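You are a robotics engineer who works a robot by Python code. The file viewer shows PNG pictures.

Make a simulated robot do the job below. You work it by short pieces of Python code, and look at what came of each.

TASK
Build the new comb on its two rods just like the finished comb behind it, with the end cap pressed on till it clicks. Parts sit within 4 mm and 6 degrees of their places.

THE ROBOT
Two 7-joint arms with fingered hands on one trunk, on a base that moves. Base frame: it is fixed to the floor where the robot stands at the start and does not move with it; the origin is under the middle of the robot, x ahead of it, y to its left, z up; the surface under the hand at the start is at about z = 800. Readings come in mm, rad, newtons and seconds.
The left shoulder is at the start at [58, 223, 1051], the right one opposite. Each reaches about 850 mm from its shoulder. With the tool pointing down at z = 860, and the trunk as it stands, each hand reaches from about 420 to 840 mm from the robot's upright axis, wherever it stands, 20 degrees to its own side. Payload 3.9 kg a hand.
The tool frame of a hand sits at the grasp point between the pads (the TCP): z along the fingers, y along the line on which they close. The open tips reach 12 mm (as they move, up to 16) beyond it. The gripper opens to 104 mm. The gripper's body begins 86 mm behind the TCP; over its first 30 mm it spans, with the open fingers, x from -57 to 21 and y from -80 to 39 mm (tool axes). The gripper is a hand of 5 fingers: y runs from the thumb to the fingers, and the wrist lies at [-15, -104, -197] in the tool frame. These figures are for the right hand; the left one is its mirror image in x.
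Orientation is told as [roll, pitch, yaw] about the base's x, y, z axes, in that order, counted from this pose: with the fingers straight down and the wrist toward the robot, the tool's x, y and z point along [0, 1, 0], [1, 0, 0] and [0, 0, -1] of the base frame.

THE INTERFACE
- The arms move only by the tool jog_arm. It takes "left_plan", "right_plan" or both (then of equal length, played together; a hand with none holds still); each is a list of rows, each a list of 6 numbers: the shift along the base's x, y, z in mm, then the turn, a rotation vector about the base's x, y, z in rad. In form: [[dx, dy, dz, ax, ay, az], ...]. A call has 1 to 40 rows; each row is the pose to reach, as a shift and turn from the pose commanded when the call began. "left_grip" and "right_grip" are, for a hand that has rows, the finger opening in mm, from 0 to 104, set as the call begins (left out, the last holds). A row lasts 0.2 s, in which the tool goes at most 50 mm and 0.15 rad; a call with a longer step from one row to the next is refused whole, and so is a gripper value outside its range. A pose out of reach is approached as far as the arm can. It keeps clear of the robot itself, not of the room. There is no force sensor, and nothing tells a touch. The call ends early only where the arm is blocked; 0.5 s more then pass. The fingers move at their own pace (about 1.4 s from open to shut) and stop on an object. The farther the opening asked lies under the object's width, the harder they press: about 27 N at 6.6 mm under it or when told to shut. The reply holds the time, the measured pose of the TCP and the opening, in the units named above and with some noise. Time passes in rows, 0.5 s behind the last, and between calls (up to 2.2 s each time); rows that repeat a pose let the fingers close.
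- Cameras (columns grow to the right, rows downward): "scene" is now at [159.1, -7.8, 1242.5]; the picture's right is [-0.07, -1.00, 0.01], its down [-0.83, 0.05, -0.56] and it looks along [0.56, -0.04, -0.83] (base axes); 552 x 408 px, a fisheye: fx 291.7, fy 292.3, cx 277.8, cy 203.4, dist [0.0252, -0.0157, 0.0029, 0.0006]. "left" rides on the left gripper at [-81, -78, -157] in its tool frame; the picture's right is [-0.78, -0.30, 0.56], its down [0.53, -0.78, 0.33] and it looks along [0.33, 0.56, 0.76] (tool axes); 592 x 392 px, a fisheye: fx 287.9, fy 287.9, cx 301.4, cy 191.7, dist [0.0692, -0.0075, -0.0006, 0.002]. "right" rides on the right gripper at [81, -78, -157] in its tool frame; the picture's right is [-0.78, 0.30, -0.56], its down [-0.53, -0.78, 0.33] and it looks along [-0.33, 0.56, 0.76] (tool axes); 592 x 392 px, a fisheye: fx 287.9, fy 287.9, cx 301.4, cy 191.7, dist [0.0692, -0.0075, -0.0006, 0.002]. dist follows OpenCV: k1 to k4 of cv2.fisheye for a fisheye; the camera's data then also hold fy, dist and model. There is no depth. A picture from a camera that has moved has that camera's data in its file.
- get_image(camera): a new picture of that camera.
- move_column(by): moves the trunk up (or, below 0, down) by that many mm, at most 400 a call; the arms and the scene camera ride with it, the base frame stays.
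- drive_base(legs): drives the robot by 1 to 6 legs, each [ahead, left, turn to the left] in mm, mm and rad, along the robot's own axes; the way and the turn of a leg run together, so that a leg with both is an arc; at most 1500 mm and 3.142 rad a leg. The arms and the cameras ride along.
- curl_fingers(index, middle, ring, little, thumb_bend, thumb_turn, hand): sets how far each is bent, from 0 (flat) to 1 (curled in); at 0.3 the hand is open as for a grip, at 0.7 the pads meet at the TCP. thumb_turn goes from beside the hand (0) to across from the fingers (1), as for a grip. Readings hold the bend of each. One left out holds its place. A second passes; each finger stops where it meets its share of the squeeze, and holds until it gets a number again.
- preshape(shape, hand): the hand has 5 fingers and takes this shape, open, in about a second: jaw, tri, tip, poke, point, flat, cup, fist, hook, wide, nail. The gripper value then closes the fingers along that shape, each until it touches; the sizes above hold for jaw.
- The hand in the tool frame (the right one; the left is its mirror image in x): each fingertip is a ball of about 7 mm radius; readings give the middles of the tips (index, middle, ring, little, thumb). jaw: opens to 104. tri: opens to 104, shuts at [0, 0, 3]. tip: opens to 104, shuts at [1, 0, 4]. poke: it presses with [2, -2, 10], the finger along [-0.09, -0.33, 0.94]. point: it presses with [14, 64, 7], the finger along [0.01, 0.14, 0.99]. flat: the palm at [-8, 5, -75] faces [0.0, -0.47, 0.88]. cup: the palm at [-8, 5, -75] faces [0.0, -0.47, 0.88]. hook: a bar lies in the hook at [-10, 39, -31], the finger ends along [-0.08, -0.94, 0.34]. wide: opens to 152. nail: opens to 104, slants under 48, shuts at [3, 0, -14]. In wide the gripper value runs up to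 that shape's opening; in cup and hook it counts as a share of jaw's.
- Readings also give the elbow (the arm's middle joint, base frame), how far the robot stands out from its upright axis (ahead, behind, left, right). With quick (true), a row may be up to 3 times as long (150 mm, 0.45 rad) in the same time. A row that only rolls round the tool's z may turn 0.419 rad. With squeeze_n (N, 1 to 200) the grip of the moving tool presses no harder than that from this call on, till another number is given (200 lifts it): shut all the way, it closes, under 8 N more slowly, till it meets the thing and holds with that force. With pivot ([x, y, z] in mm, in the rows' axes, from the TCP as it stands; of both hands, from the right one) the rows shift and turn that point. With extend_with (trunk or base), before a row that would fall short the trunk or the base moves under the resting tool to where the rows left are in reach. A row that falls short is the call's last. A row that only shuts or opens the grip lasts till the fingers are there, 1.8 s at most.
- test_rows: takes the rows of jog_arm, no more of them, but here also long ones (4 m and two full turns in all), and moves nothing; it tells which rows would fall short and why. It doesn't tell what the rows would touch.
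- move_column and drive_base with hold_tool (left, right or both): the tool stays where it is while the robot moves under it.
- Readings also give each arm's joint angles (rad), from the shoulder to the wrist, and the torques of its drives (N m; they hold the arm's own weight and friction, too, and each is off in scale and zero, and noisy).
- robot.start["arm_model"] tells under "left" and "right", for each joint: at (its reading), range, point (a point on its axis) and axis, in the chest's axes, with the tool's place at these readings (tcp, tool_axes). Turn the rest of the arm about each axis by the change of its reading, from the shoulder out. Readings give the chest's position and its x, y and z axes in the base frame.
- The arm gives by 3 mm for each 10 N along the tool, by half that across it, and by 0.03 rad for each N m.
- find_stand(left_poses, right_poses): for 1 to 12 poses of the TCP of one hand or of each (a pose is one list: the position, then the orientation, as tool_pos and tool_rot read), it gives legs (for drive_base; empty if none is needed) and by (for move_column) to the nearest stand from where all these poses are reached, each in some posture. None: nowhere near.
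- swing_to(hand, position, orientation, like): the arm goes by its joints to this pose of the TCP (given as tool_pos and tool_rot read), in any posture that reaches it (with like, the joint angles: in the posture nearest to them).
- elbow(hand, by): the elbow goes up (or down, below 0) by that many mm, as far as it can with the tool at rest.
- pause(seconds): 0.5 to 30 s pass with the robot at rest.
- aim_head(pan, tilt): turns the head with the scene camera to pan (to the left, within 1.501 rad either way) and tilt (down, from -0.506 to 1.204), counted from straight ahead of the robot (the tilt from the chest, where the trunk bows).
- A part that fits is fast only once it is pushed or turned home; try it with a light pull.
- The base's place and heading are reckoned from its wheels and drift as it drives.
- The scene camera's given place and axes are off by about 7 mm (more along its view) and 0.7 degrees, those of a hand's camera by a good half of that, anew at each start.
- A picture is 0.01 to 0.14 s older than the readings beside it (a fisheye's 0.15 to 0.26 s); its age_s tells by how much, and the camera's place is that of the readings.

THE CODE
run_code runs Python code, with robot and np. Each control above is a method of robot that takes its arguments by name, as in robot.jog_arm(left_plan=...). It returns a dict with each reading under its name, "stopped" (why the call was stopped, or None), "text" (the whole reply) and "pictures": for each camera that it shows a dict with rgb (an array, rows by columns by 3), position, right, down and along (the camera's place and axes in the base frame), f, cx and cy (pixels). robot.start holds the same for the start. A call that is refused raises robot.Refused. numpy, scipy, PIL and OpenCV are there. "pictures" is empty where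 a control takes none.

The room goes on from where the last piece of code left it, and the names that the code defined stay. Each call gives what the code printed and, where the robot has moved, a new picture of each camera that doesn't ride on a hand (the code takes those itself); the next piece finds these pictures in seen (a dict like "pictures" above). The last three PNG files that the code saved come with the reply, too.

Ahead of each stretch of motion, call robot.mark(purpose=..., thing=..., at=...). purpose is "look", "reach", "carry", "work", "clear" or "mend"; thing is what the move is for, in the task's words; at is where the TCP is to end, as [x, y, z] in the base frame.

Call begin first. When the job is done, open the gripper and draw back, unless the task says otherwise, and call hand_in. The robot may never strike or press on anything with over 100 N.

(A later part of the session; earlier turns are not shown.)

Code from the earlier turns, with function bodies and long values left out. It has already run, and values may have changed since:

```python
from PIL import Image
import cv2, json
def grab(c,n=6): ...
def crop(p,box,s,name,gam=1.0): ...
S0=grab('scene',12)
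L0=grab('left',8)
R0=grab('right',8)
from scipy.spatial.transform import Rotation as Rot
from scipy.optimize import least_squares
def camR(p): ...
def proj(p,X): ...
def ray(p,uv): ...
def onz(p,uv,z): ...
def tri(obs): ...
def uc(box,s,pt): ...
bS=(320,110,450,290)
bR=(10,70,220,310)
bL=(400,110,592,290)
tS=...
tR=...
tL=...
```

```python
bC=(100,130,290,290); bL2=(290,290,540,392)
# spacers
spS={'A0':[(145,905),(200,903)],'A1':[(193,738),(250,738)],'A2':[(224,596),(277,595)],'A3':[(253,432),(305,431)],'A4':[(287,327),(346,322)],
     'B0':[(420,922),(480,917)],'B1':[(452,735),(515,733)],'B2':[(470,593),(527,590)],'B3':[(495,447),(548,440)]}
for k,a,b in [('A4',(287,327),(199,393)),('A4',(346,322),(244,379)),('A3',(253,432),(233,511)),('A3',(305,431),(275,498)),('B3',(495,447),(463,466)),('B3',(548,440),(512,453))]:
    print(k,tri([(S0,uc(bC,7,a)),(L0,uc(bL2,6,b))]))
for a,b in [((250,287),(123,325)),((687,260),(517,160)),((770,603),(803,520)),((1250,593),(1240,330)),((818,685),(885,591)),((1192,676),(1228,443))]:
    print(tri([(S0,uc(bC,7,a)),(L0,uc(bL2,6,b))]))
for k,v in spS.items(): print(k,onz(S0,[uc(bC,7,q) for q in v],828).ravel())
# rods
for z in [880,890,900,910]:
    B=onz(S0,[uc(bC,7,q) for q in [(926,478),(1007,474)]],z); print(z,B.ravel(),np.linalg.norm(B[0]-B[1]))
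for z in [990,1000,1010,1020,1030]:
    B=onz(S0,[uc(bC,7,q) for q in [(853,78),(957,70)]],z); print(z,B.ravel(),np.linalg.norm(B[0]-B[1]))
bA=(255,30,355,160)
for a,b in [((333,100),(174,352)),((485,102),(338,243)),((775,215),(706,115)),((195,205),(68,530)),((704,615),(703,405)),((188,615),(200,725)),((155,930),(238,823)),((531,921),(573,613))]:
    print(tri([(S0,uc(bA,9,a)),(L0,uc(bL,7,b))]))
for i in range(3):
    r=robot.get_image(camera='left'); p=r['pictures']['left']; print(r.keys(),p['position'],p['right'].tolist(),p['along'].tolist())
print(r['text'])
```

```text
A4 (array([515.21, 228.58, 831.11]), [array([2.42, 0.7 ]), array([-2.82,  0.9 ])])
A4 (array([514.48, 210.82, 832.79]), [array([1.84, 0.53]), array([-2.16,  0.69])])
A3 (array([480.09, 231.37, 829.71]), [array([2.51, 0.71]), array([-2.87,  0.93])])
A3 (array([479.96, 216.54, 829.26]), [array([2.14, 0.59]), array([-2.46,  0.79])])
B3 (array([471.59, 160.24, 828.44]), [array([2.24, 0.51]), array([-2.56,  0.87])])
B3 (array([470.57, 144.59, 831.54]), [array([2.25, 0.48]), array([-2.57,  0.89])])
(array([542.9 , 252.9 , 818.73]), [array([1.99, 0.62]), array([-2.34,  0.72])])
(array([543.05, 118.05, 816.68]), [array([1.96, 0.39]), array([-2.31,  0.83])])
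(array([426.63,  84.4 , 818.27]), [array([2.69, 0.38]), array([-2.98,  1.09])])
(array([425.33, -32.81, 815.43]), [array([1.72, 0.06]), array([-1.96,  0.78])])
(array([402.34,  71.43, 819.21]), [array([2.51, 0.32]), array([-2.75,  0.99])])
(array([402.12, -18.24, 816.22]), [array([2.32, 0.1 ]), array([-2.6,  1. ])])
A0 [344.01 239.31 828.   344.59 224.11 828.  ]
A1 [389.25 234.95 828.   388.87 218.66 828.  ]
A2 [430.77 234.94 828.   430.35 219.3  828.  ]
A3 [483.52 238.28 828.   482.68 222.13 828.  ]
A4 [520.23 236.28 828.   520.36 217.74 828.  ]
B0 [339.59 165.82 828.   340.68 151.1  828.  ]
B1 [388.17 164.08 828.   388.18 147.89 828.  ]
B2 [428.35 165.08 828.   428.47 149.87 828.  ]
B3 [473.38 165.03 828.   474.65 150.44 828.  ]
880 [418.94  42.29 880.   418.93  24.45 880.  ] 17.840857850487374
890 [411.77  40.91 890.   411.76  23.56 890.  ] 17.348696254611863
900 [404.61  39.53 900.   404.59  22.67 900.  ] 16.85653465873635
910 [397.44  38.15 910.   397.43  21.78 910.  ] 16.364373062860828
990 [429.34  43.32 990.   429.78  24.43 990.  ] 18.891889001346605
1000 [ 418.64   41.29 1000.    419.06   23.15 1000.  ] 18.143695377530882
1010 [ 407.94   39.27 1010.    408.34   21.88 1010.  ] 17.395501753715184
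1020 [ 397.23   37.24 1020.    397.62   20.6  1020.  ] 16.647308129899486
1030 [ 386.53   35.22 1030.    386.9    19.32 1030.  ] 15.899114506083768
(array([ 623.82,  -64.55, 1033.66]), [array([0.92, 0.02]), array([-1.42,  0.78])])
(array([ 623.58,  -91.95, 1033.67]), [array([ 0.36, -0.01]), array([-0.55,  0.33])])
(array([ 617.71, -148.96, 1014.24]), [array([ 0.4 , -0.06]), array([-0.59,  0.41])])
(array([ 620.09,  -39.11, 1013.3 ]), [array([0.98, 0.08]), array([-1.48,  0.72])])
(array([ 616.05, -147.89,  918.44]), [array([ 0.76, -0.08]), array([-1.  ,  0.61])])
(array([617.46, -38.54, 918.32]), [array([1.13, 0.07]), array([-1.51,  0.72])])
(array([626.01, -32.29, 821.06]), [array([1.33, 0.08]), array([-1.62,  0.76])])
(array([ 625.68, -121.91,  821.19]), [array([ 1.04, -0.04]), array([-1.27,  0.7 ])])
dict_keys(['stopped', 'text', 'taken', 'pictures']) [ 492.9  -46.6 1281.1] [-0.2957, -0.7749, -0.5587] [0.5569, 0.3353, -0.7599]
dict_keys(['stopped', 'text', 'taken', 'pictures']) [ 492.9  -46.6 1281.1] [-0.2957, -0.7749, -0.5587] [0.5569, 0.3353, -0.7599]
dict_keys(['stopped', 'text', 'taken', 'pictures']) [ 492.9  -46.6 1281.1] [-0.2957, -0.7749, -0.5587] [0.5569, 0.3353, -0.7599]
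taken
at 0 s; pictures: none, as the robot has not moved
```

```python
R0t=np.array([[0,1,0],[1,0,0],[0,0,-1]],float).T
def toolR(rpy): return Rot.from_euler('xyz',rpy).as_matrix()@R0t
h=-np.pi/2
rp=[[318,-221,828,0,0,0],[641,-221,828,0,0,0],[395,28,1035,0,0,0],[395,28,990,0,0,0]]
lp=[[342,232,828,0,0,h],[340,158,828,0,0,h],[520,228,828,0,0,h],[395,28,1035,0,0,h],[395,28,990,0,0,h]]
r=robot.find_stand(left_poses=lp,right_poses=rp); print(r['text'])
for p in rp:
    d=np.array(p[:3])-robot.start['right_tool_pos']
    print(p,robot.test_rows(right_plan=[list(d)+[0,0,p[5]]])['text'])
for p in lp:
    d=np.array(p[:3])-robot.start['left_tool_pos']
    print(p,robot.test_rows(left_plan=[list(d)+[0,0,p[5]]])['text'])
```

```text
legs: [[150.0, 0.0, 0.0]]
by: 200.0
[318, -221, 828, 0, 0, 0] right hand would fall short: row 1 (row 1: joint 4 at its end (1 is at the shoulder); short by 156.0 mm and 0.0 rad; the last pose is in reach with the trunk moved by 150.0 mm; with extend_with the robot looks for a place from which the rows are in reach)
right fingertips at the last pose, as now bent (base frame): [[375.0, -213.0, 826.0], [376.0, -230.0, 825.0], [376.0, -247.0, 829.0], [374.0, -262.0, 848.0], [258.0, -219.0, 827.0]]
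[641, -221, 828, 0, 0, 0] every row is in reach
right fingertips at the last pose, as now bent (base frame): [[698.0, -213.0, 826.0], [699.0, -230.0, 825.0], [699.0, -247.0, 829.0], [697.0, -262.0, 848.0], [581.0, -219.0, 827.0]]
[395, 28, 1035, 0, 0, 0] every row is in reach
right fingertips at the last pose, as now bent (base frame): [[452.0, 36.0, 1033.0], [453.0, 19.0, 1032.0], [453.0, 2.0, 1036.0], [451.0, -13.0, 1055.0], [335.0, 30.0, 1034.0]]
[395, 28, 990, 0, 0, 0] every row is in reach
right fingertips at the last pose, as now bent (base frame): [[452.0, 36.0, 988.0], [453.0, 19.0, 987.0], [453.0, 2.0, 991.0], [451.0, -13.0, 1010.0], [335.0, 30.0, 989.0]]
[342, 232, 828, 0, 0, -1.5707963267948966] left hand would fall short: row 1 (row 1: joint 7 at its end (1 is at the shoulder); short by 153.0 mm and 0.611 rad; another posture of the arm reaches the last pose; with extend_with the robot looks for a place from which the rows are in reach)
left fingertips at the last pose, as now bent (base frame): [[335.0, 174.0, 827.0], [352.0, 173.0, 826.0], [369.0, 172.0, 830.0], [384.0, 175.0, 849.0], [341.0, 291.0, 828.0]]
[340, 158, 828, 0, 0, -1.5707963267948966] left hand would fall short: row 1 (row 1: joint 7 at its end (1 is at the shoulder); short by 120.0 mm and 0.489 rad; another posture of the arm reaches the last pose; with extend_with the robot looks for a place from which the rows are in reach)
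left fingertips at the last pose, as now bent (base frame): [[333.0, 100.0, 827.0], [350.0, 99.0, 826.0], [367.0, 98.0, 830.0], [382.0, 101.0, 849.0], [339.0, 217.0, 828.0]]
[520, 228, 828, 0, 0, -1.5707963267948966] left hand would fall short: row 1 (row 1: joint 7 at its end (1 is at the shoulder); short by 170.0 mm and 0.75 rad; another posture of the arm reaches the last pose; with extend_with the robot looks for a place from which the rows are in reach)
left fingertips at the last pose, as now bent (base frame): [[513.0, 170.0, 827.0], [530.0, 169.0, 826.0], [547.0, 168.0, 830.0], [562.0, 171.0, 849.0], [519.0, 287.0, 828.0]]
[395, 28, 1035, 0, 0, -1.5707963267948966] left hand would fall short: row 1 (row 1: joint 7 at its end (1 is at the shoulder); short by 37.0 mm and 0.314 rad; another posture of the arm reaches the last pose; with extend_with the robot looks for a place from which the rows are in reach)
left fingertips at the last pose, as now bent (base frame): [[388.0, -30.0, 1034.0], [405.0, -31.0, 1033.0], [422.0, -32.0, 1037.0], [437.0, -29.0, 1056.0], [394.0, 87.0, 1035.0]]
[395, 28, 990, 0, 0, -1.5707963267948966] left hand would fall short: row 1 (row 1: joint 7 at its end (1 is at the shoulder); short by 46.0 mm and 0.314 rad; another posture of the arm reaches the last pose; with extend_with the robot looks for a place from which the rows are in reach)
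left fingertips at the last pose, as now bent (base frame): [[388.0, -30.0, 989.0], [405.0, -31.0, 988.0], [422.0, -32.0, 992.0], [437.0, -29.0, 1011.0], [394.0, 87.0, 990.0]]
at 0 s; pictures: scene
```

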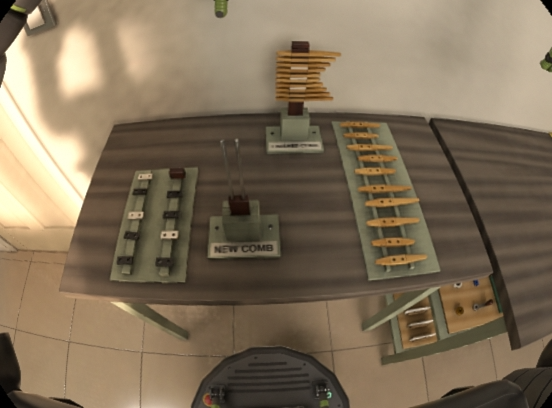

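```python
AM=robot.start['arm_model']
def fk(side,q,full=False):
    m=AM[side]; R=np.eye(3); t=np.zeros(3); pts=[]
    for i in range(7):
        a=np.array(m['axis'][i]); a=a/np.linalg.norm(a); p=np.array(m['point'][i])
        Ri=Rot.from_rotvec(a*(q[i]-m['at'][i])).as_matrix(); ti=p-Ri@p
        pts.append(R@p+t)
        t=R@ti+t; R=R@Ri
    P=R@np.array(m['tcp'])+t; O=R@np.array(m['tool_axes']).T
    return (P,O,pts) if full else (P,O)
CP=np.array(robot.start['chest position']); CA=np.array(robot.start['chest axes']).T
def ik(side,pos,R,q0,cp=CP,ca=CA,w=3.0):
    lo,hi=np.array(AM[side]['range']).T
    pc=ca.T@(np.array(pos)-cp); Rc=ca.T@R
    def f(q):
        P,O=fk(side,q)
        return np.r_[P-pc,200*Rot.from_matrix(O@Rc.T).as_rotvec(), w*((q-(lo+hi)/2)/((hi-lo)/2))**4]
    s=least_squares(f,np.clip(q0,lo+1e-3,hi-1e-3),bounds=(lo,hi),max_nfev=60)
    e=np.linalg.norm(s.fun[:6]); mg=np.minimum(s.x-lo,hi-s.x)
    return s.x,e,mg.min(),mg.argmin()+1
qL=np.array(robot.start['left_joint angles']); qR=np.array(robot.start['right_joint angles'])
qLf=qL+np.array([0,0,0,0,np.pi,-2*qL[5],np.pi]); qRf=qR+np.array([0,0,0,0,np.pi,-2*qR[5],np.pi])
for back,up in [(120,0),(60,60),(100,60)]:
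    cp=CP+[-back,0,up]
    print('back',back,'up',up)
    for p in rp:
        q,e,m,j=ik('right',p[:3],toolR(p[3:]),qR,cp); print(' R',p[:3],q,round(e,1),round(m,2),j)
    for yaw,q0,nm in [(h,qL,'-90'),(h,qLf,'-90f'),(-h,qL,'+90')]:
        for p in lp[:4]:
            q,e,m,j=ik('left',p[:3],toolR([0,0,yaw]),q0,cp); print(' L',nm,p[:3],q,round(e,1),round(m,2),j)
```

```text
back 120 up 0
 R [318, -221, 828] [ 1.68  1.14 -1.61  2.36 -2.27  1.33 -1.83] 0.1 0.15 4
 R [641, -221, 828] [ 1.74  0.38 -1.7   0.76 -1.76  0.89 -2.65] 0.1 0.35 7
 R [395, 28, 1035] [ 2.31  0.23 -1.69  1.63 -1.65  1.44 -1.74] 0.0 0.56 6
 R [395, 28, 990] [ 2.24  0.24 -1.72  1.7  -1.74  1.41 -1.66] 0.0 0.6 6
 L -90 [342, 232, 828] [ 2.4   0.91 -2.57  2.22 -1.98  0.4  -3.  ] 108.0 0.0 3
 L -90 [340, 158, 828] [ 2.4   0.72 -2.57  2.19 -1.87  0.25 -3.  ] 80.6 0.0 3
 L -90 [520, 228, 828] [ 2.22  0.68 -2.57  1.71 -2.04  0.03 -3.  ] 137.0 0.0 3
 L -90 [395, 28, 1035] [ 1.77  0.48 -1.03  1.76 -1.57  1.46 -3.  ] 96.3 0.0 7
 L -90f [342, 232, 828] [ 1.36  1.06 -1.15  1.75  1.93 -1.3  -0.97] 0.0 0.7 6
 L -90f [340, 158, 828] [ 1.39  0.92 -1.2   1.81  1.83 -1.23 -0.78] 0.0 0.7 4
 L -90f [520, 228, 828] [ 1.59  0.49 -1.24  0.67  1.92 -1.52 -1.41] 0.0 0.48 6
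 L -90f [395, 28, 1035] [ 1.92  0.45 -1.26  1.37  2.01 -1.44 -0.56] 0.0 0.57 6
 L +90 [342, 232, 828] [ 2.15  0.53 -2.19  1.89 -1.55  1.71 -0.34] 0.0 0.3 6
 L +90 [340, 158, 828] [ 2.15  0.3  -2.17  1.8  -1.41  1.68 -0.25] 0.0 0.33 6
 L +90 [520, 228, 828] [ 1.91  0.24 -2.05  0.97 -1.68  1.71 -0.91] 0.0 0.3 6
 L +90 [395, 28, 1035] [ 2.46 -0.16 -2.18  1.06 -1.01  1.95 -0.71] 0.1 0.06 6
back 60 up 60
 R [318, -221, 828] [ 1.3   1.21 -1.5   2.51 -2.57  1.36 -1.73] 1.0 0.0 4
 R [641, -221, 828] [ 1.69  0.58 -1.77  1.18 -2.    0.85 -2.32] 0.0 0.69 7
 R [395, 28, 1035] [ 2.29  0.25 -1.73  1.92 -1.72  1.43 -1.46] 0.0 0.57 6
 R [395, 28, 990] [ 2.21  0.24 -1.78  1.96 -1.83  1.41 -1.38] 0.0 0.55 4
 L -90 [342, 232, 828] [ 2.24  0.98 -2.57  2.29 -2.12  0.43 -3.  ] 87.6 0.0 3
 L -90 [340, 158, 828] [ 2.25  0.78 -2.57  2.25 -2.    0.27 -3.  ] 55.5 0.0 3
 L -90 [520, 228, 828] [ 2.13  0.74 -2.57  1.79 -2.12  0.05 -3.  ] 113.9 0.0 3
 L -90 [395, 28, 1035] [ 1.7   0.55 -1.1   1.97 -1.57  1.39 -3.  ] 69.8 0.0 7
 L -90f [342, 232, 828] [ 1.04  1.17 -1.    1.95  1.82 -1.18 -0.97] 0.0 0.56 4
 L -90f [340, 158, 828] [ 1.16  1.02 -1.15  2.02  1.69 -1.12 -0.73] 0.0 0.49 4
 L -90f [520, 228, 828] [ 1.38  0.71 -1.18  1.12  1.88 -1.37 -1.27] 0.0 0.64 6
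 L -90f [395, 28, 1035] [ 1.79  0.58 -1.25  1.73  1.92 -1.31 -0.39] 0.0 0.7 6
 L +90 [342, 232, 828] [ 2.01  0.57 -2.2   2.08 -1.67  1.69 -0.11] 0.0 0.32 6
 L +90 [340, 158, 828] [ 2.02  0.31 -2.18  1.99 -1.51  1.64 -0.  ] 0.0 0.37 6
 L +90 [520, 228, 828] [ 1.87  0.36 -2.08  1.31 -1.72  1.67 -0.64] 0.0 0.34 6
 L +90 [395, 28, 1035] [ 2.46 -0.07 -2.11  1.44 -0.98  1.83 -0.41] 0.1 0.18 6
back 100 up 60
 R [318, -221, 828] [ 1.41  1.15 -1.56  2.39 -2.51  1.3  -1.77] 0.1 0.13 4
 R [641, -221, 828] [ 1.67  0.44 -1.75  0.89 -1.86  0.8  -2.51] 0.0 0.49 7
 R [395, 28, 1035] [ 2.24  0.25 -1.74  1.79 -1.76  1.41 -1.57] 0.0 0.6 6
 R [395, 28, 990] [ 2.16  0.24 -1.78  1.83 -1.86  1.38 -1.5 ] 0.0 0.63 6
 L -90 [342, 232, 828] [ 2.23  0.93 -2.57  2.19 -2.13  0.34 -3.  ] 92.8 0.0 3
 L -90 [340, 158, 828] [ 2.24  0.74 -2.57  2.15 -1.99  0.22 -3.  ] 64.4 0.0 3
 L -90 [520, 228, 828] [ 1.56  0.25 -2.57  0.03 -2.86 -1.64 -1.86] 45.5 0.0 3
 L -90 [395, 28, 1035] [ 1.86  0.58 -1.34  1.91 -1.57  1.19 -3.  ] 85.8 0.0 7
 L -90f [342, 232, 828] [ 1.14  1.08 -1.07  1.8   1.84 -1.22 -1.02] 0.0 0.72 4
 L -90f [340, 158, 828] [ 1.21  0.94 -1.16  1.86  1.72 -1.16 -0.81] 0.0 0.65 4
 L -90f [520, 228, 828] [ 1.44  0.55 -1.19  0.82  1.87 -1.43 -1.4 ] 0.0 0.57 6
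 L -90f [395, 28, 1035] [ 1.79  0.52 -1.26  1.56  1.93 -1.34 -0.51] 0.0 0.67 6
 L +90 [342, 232, 828] [ 1.99  0.54 -2.18  1.93 -1.67  1.68 -0.23] 0.0 0.32 6
 L +90 [340, 158, 828] [ 2.    0.31 -2.17  1.84 -1.53  1.65 -0.13] 0.0 0.35 6
 L +90 [520, 228, 828] [ 1.81  0.28 -2.04  1.07 -1.76  1.67 -0.79] 0.0 0.34 6
 L +90 [395, 28, 1035] [ 2.4  -0.1  -2.14  1.27 -1.04  1.85 -0.53] 0.1 0.15 6
at 0 s; pictures: none, as the robot has not moved
```

```python
robot.mark(purpose='reach',thing='first tooth and spacer',at=[280,-426,1139])
r=robot.drive_base(legs=[[-110,0,0]]); print(r['text'])
r=robot.preshape(shape='tip',hand='left'); 
r=robot.preshape(shape='tri',hand='right'); print(r['text'])
last=r
S1=grab('scene',8); L1=grab('left',6); R1=grab('right',6)
crop(L1,(0,0,592,392),2,'a.png',0.8); crop(R1,(0,0,592,392),2,'b.png',0.8); crop(S1,(100,0,450,230),4,'c.png',0.8)
```

```text
time_s: 1.8
left_tool_pos: [461.7, 33.6, 1123.3]
left_tool_rot: [0.0, 0.003, -0.001]
left_finger_gap: 103.8
left_shape: jaw
left_bend: [0.3, 0.3, 0.3, 0.3, 0.3, 0.97]
left_fingertips: [[-6.1, 58.2, 2.4], [11.5, 59.0, 4.2], [27.8, 60.2, 0.0], [43.0, 56.9, -19.2], [-0.3, -58.9, 1.8]]
left_joint angles: [2.15, 0.278, -1.292, 1.339, -1.841, 1.723, -2.133]
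left_joint torques: [16.3, 0.25, 5.08, -1.8, -0.59, -0.31, 0.21]
left_elbow: [238.2, 292.6, 1182.9]
right_tool_pos: [281.0, -425.8, 1138.3]
right_tool_rot: [0.002, 0.002, 0.0]
right_finger_gap: 103.9
right_shape: jaw
right_bend: [0.3, 0.3, 0.3, 0.3, 0.3, 0.97]
right_fingertips: [[6.7, 58.4, 2.4], [-11.1, 58.8, 3.8], [-28.3, 59.0, 0.4], [-43.6, 56.7, -19.3], [-0.2, -58.6, 2.6]]
right_joint angles: [1.883, 1.292, -0.663, 1.794, -1.613, 2.012, -2.709]
right_joint torques: [6.64, -1.99, 5.0, -0.67, -0.23, -0.63, 0.02]
right_elbow: [45.1, -535.3, 1081.6]
trunk travel left (down, up): [-175.0, 216.0]
robot x, y, heading: [-110.7, -0.2, 0.002]
stands out: [648.0, 424.0, 367.0, 607.0]
chest position: [-90.0, -2.3, 1056.9]
chest axes: [[0.9857, -0.0002, -0.1684], [0.0005, 1.0, 0.0018], [0.1684, -0.0018, 0.9857]]
head pan, tilt: [-0.066, 0.805]
time_s: 3.7
left_tool_pos: [461.1, 32.6, 1123.8]
left_tool_rot: [0.0, 0.003, -0.001]
left_finger_gap: 97.8
left_shape: tip
left_bend: [0.31, 0.93, 0.95, 0.96, 0.3, 0.97]
left_fingertips: [[0.3, 58.1, 2.5], [8.7, -4.5, -47.5], [25.0, -7.8, -55.6], [35.9, -9.5, -62.1], [-0.4, -60.0, 1.9]]
left_joint angles: [2.15, 0.278, -1.292, 1.34, -1.841, 1.723, -2.131]
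left_joint torques: [16.11, 0.65, 5.54, -1.53, -0.55, -0.33, 0.2]
left_elbow: [238.2, 292.6, 1182.9]
right_tool_pos: [279.6, -425.0, 1139.3]
right_tool_rot: [0.002, 0.002, 0.0]
right_finger_gap: 102.2
right_shape: tri
right_bend: [0.31, 0.3, 0.92, 0.92, 0.3, 0.97]
right_fingertips: [[8.1, 57.9, 3.0], [-8.8, 58.3, 3.5], [-25.0, -7.9, -50.1], [-35.5, -10.2, -55.9], [-0.2, -58.6, 2.6]]
right_joint angles: [1.885, 1.292, -0.661, 1.796, -1.613, 2.014, -2.709]
right_joint torques: [6.8, -1.9, 4.87, -0.39, -0.19, -0.68, 0.0]
right_elbow: [45.1, -535.3, 1081.6]
trunk travel left (down, up): [-175.0, 216.0]
robot x, y, heading: [-110.6, -0.2, 0.002]
stands out: [638.0, 424.0, 367.0, 607.0]
chest position: [-90.2, -2.3, 1056.9]
chest axes: [[0.9858, -0.0001, -0.1681], [0.0004, 1.0, 0.0018], [0.1681, -0.0018, 0.9858]]
head pan, tilt: [-0.066, 0.805]
at 5 s; pictures: scene, a.png, b.png, c.png
```

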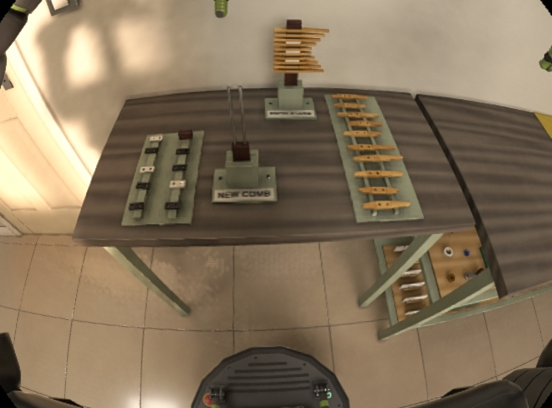

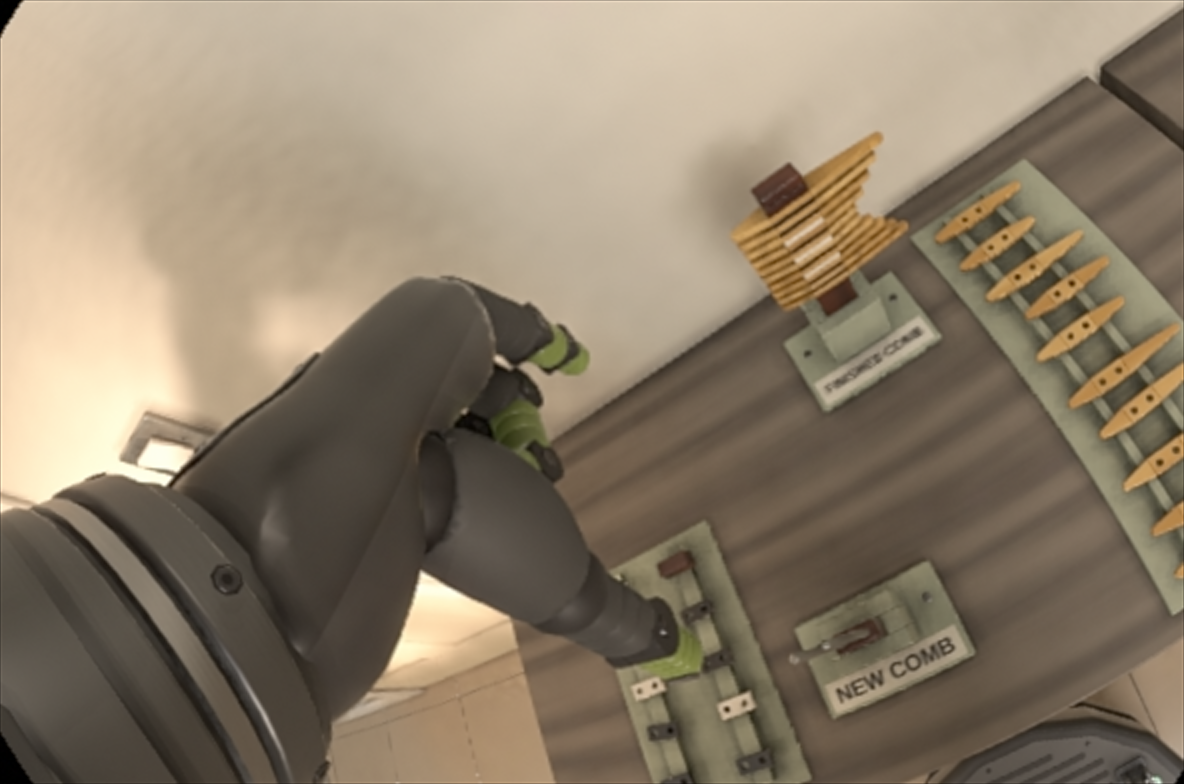

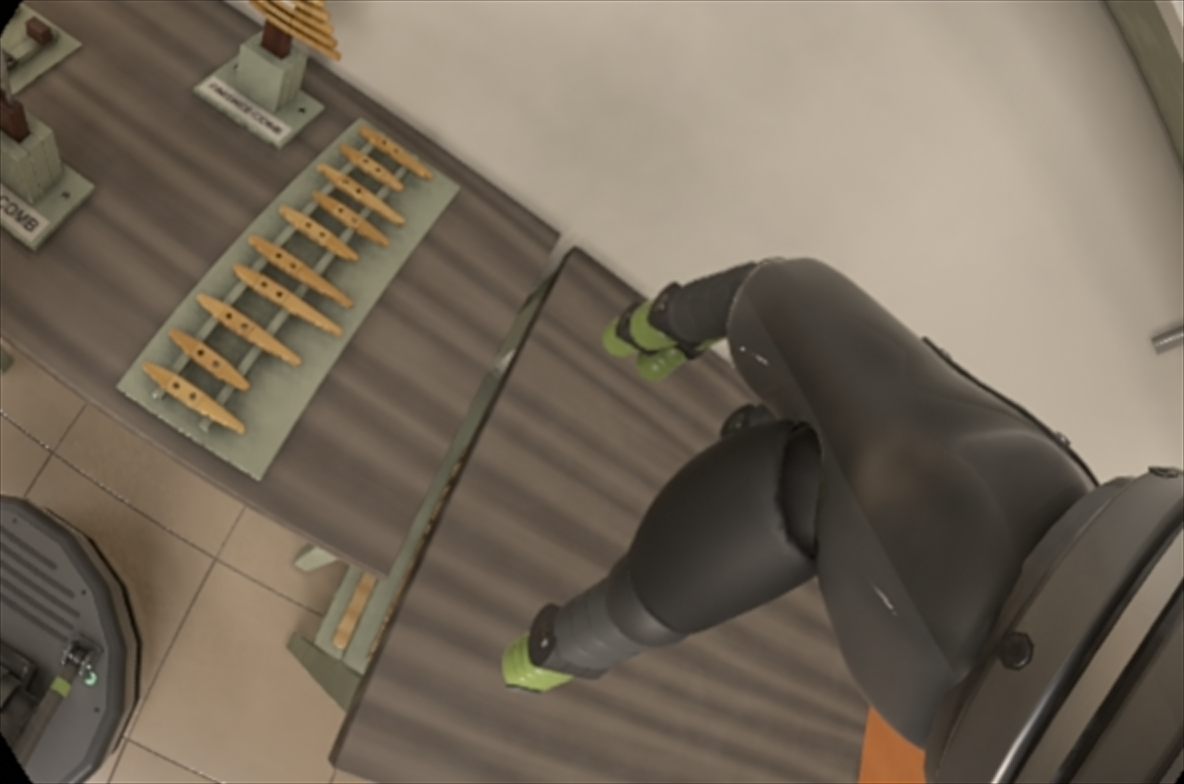

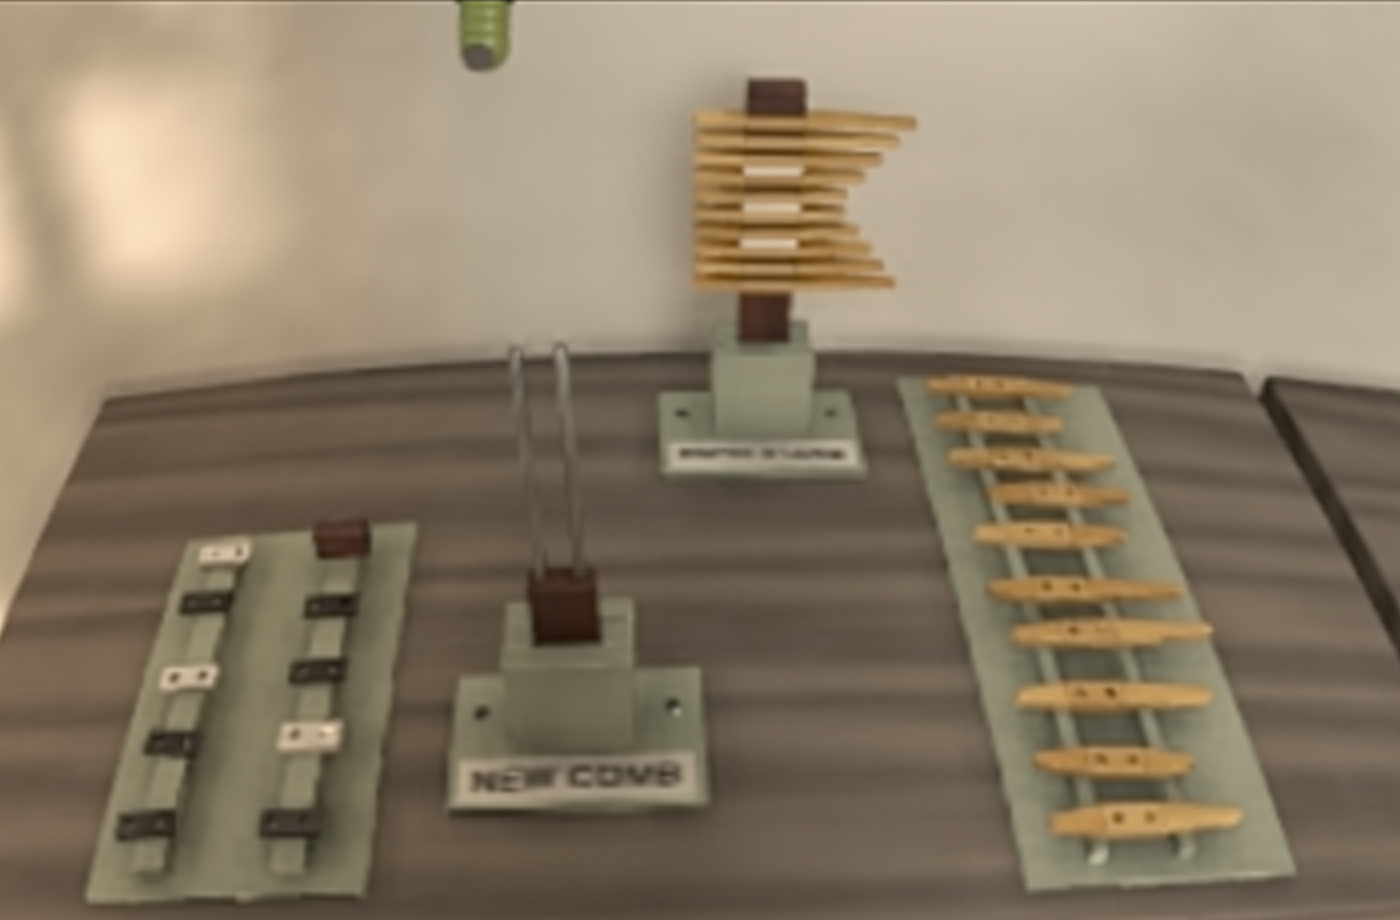

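```python
for p in (S1,L1,R1): print(p['position'],p['right'].tolist(),p['along'].tolist())
crop(L1,(300,250,500,392),8,'a.png',0.7); crop(L1,(355,55,592,310),6,'b.png',0.8); crop(R1,(0,0,240,250),6,'c.png',0.7)
```

```text
[  49.2   -8.  1242.5] [-0.0657, -0.9978, 0.0094] [0.5602, -0.0447, -0.8272]
[ 381.6  -47.9 1281.2] [-0.2973, -0.7751, -0.5575] [0.5547, 0.3351, -0.7616]
[ 201.7 -344.4 1296. ] [0.2967, -0.7776, 0.5544] [0.5553, -0.3319, -0.7625]
at 5 s; pictures: a.png, b.png, c.png
```

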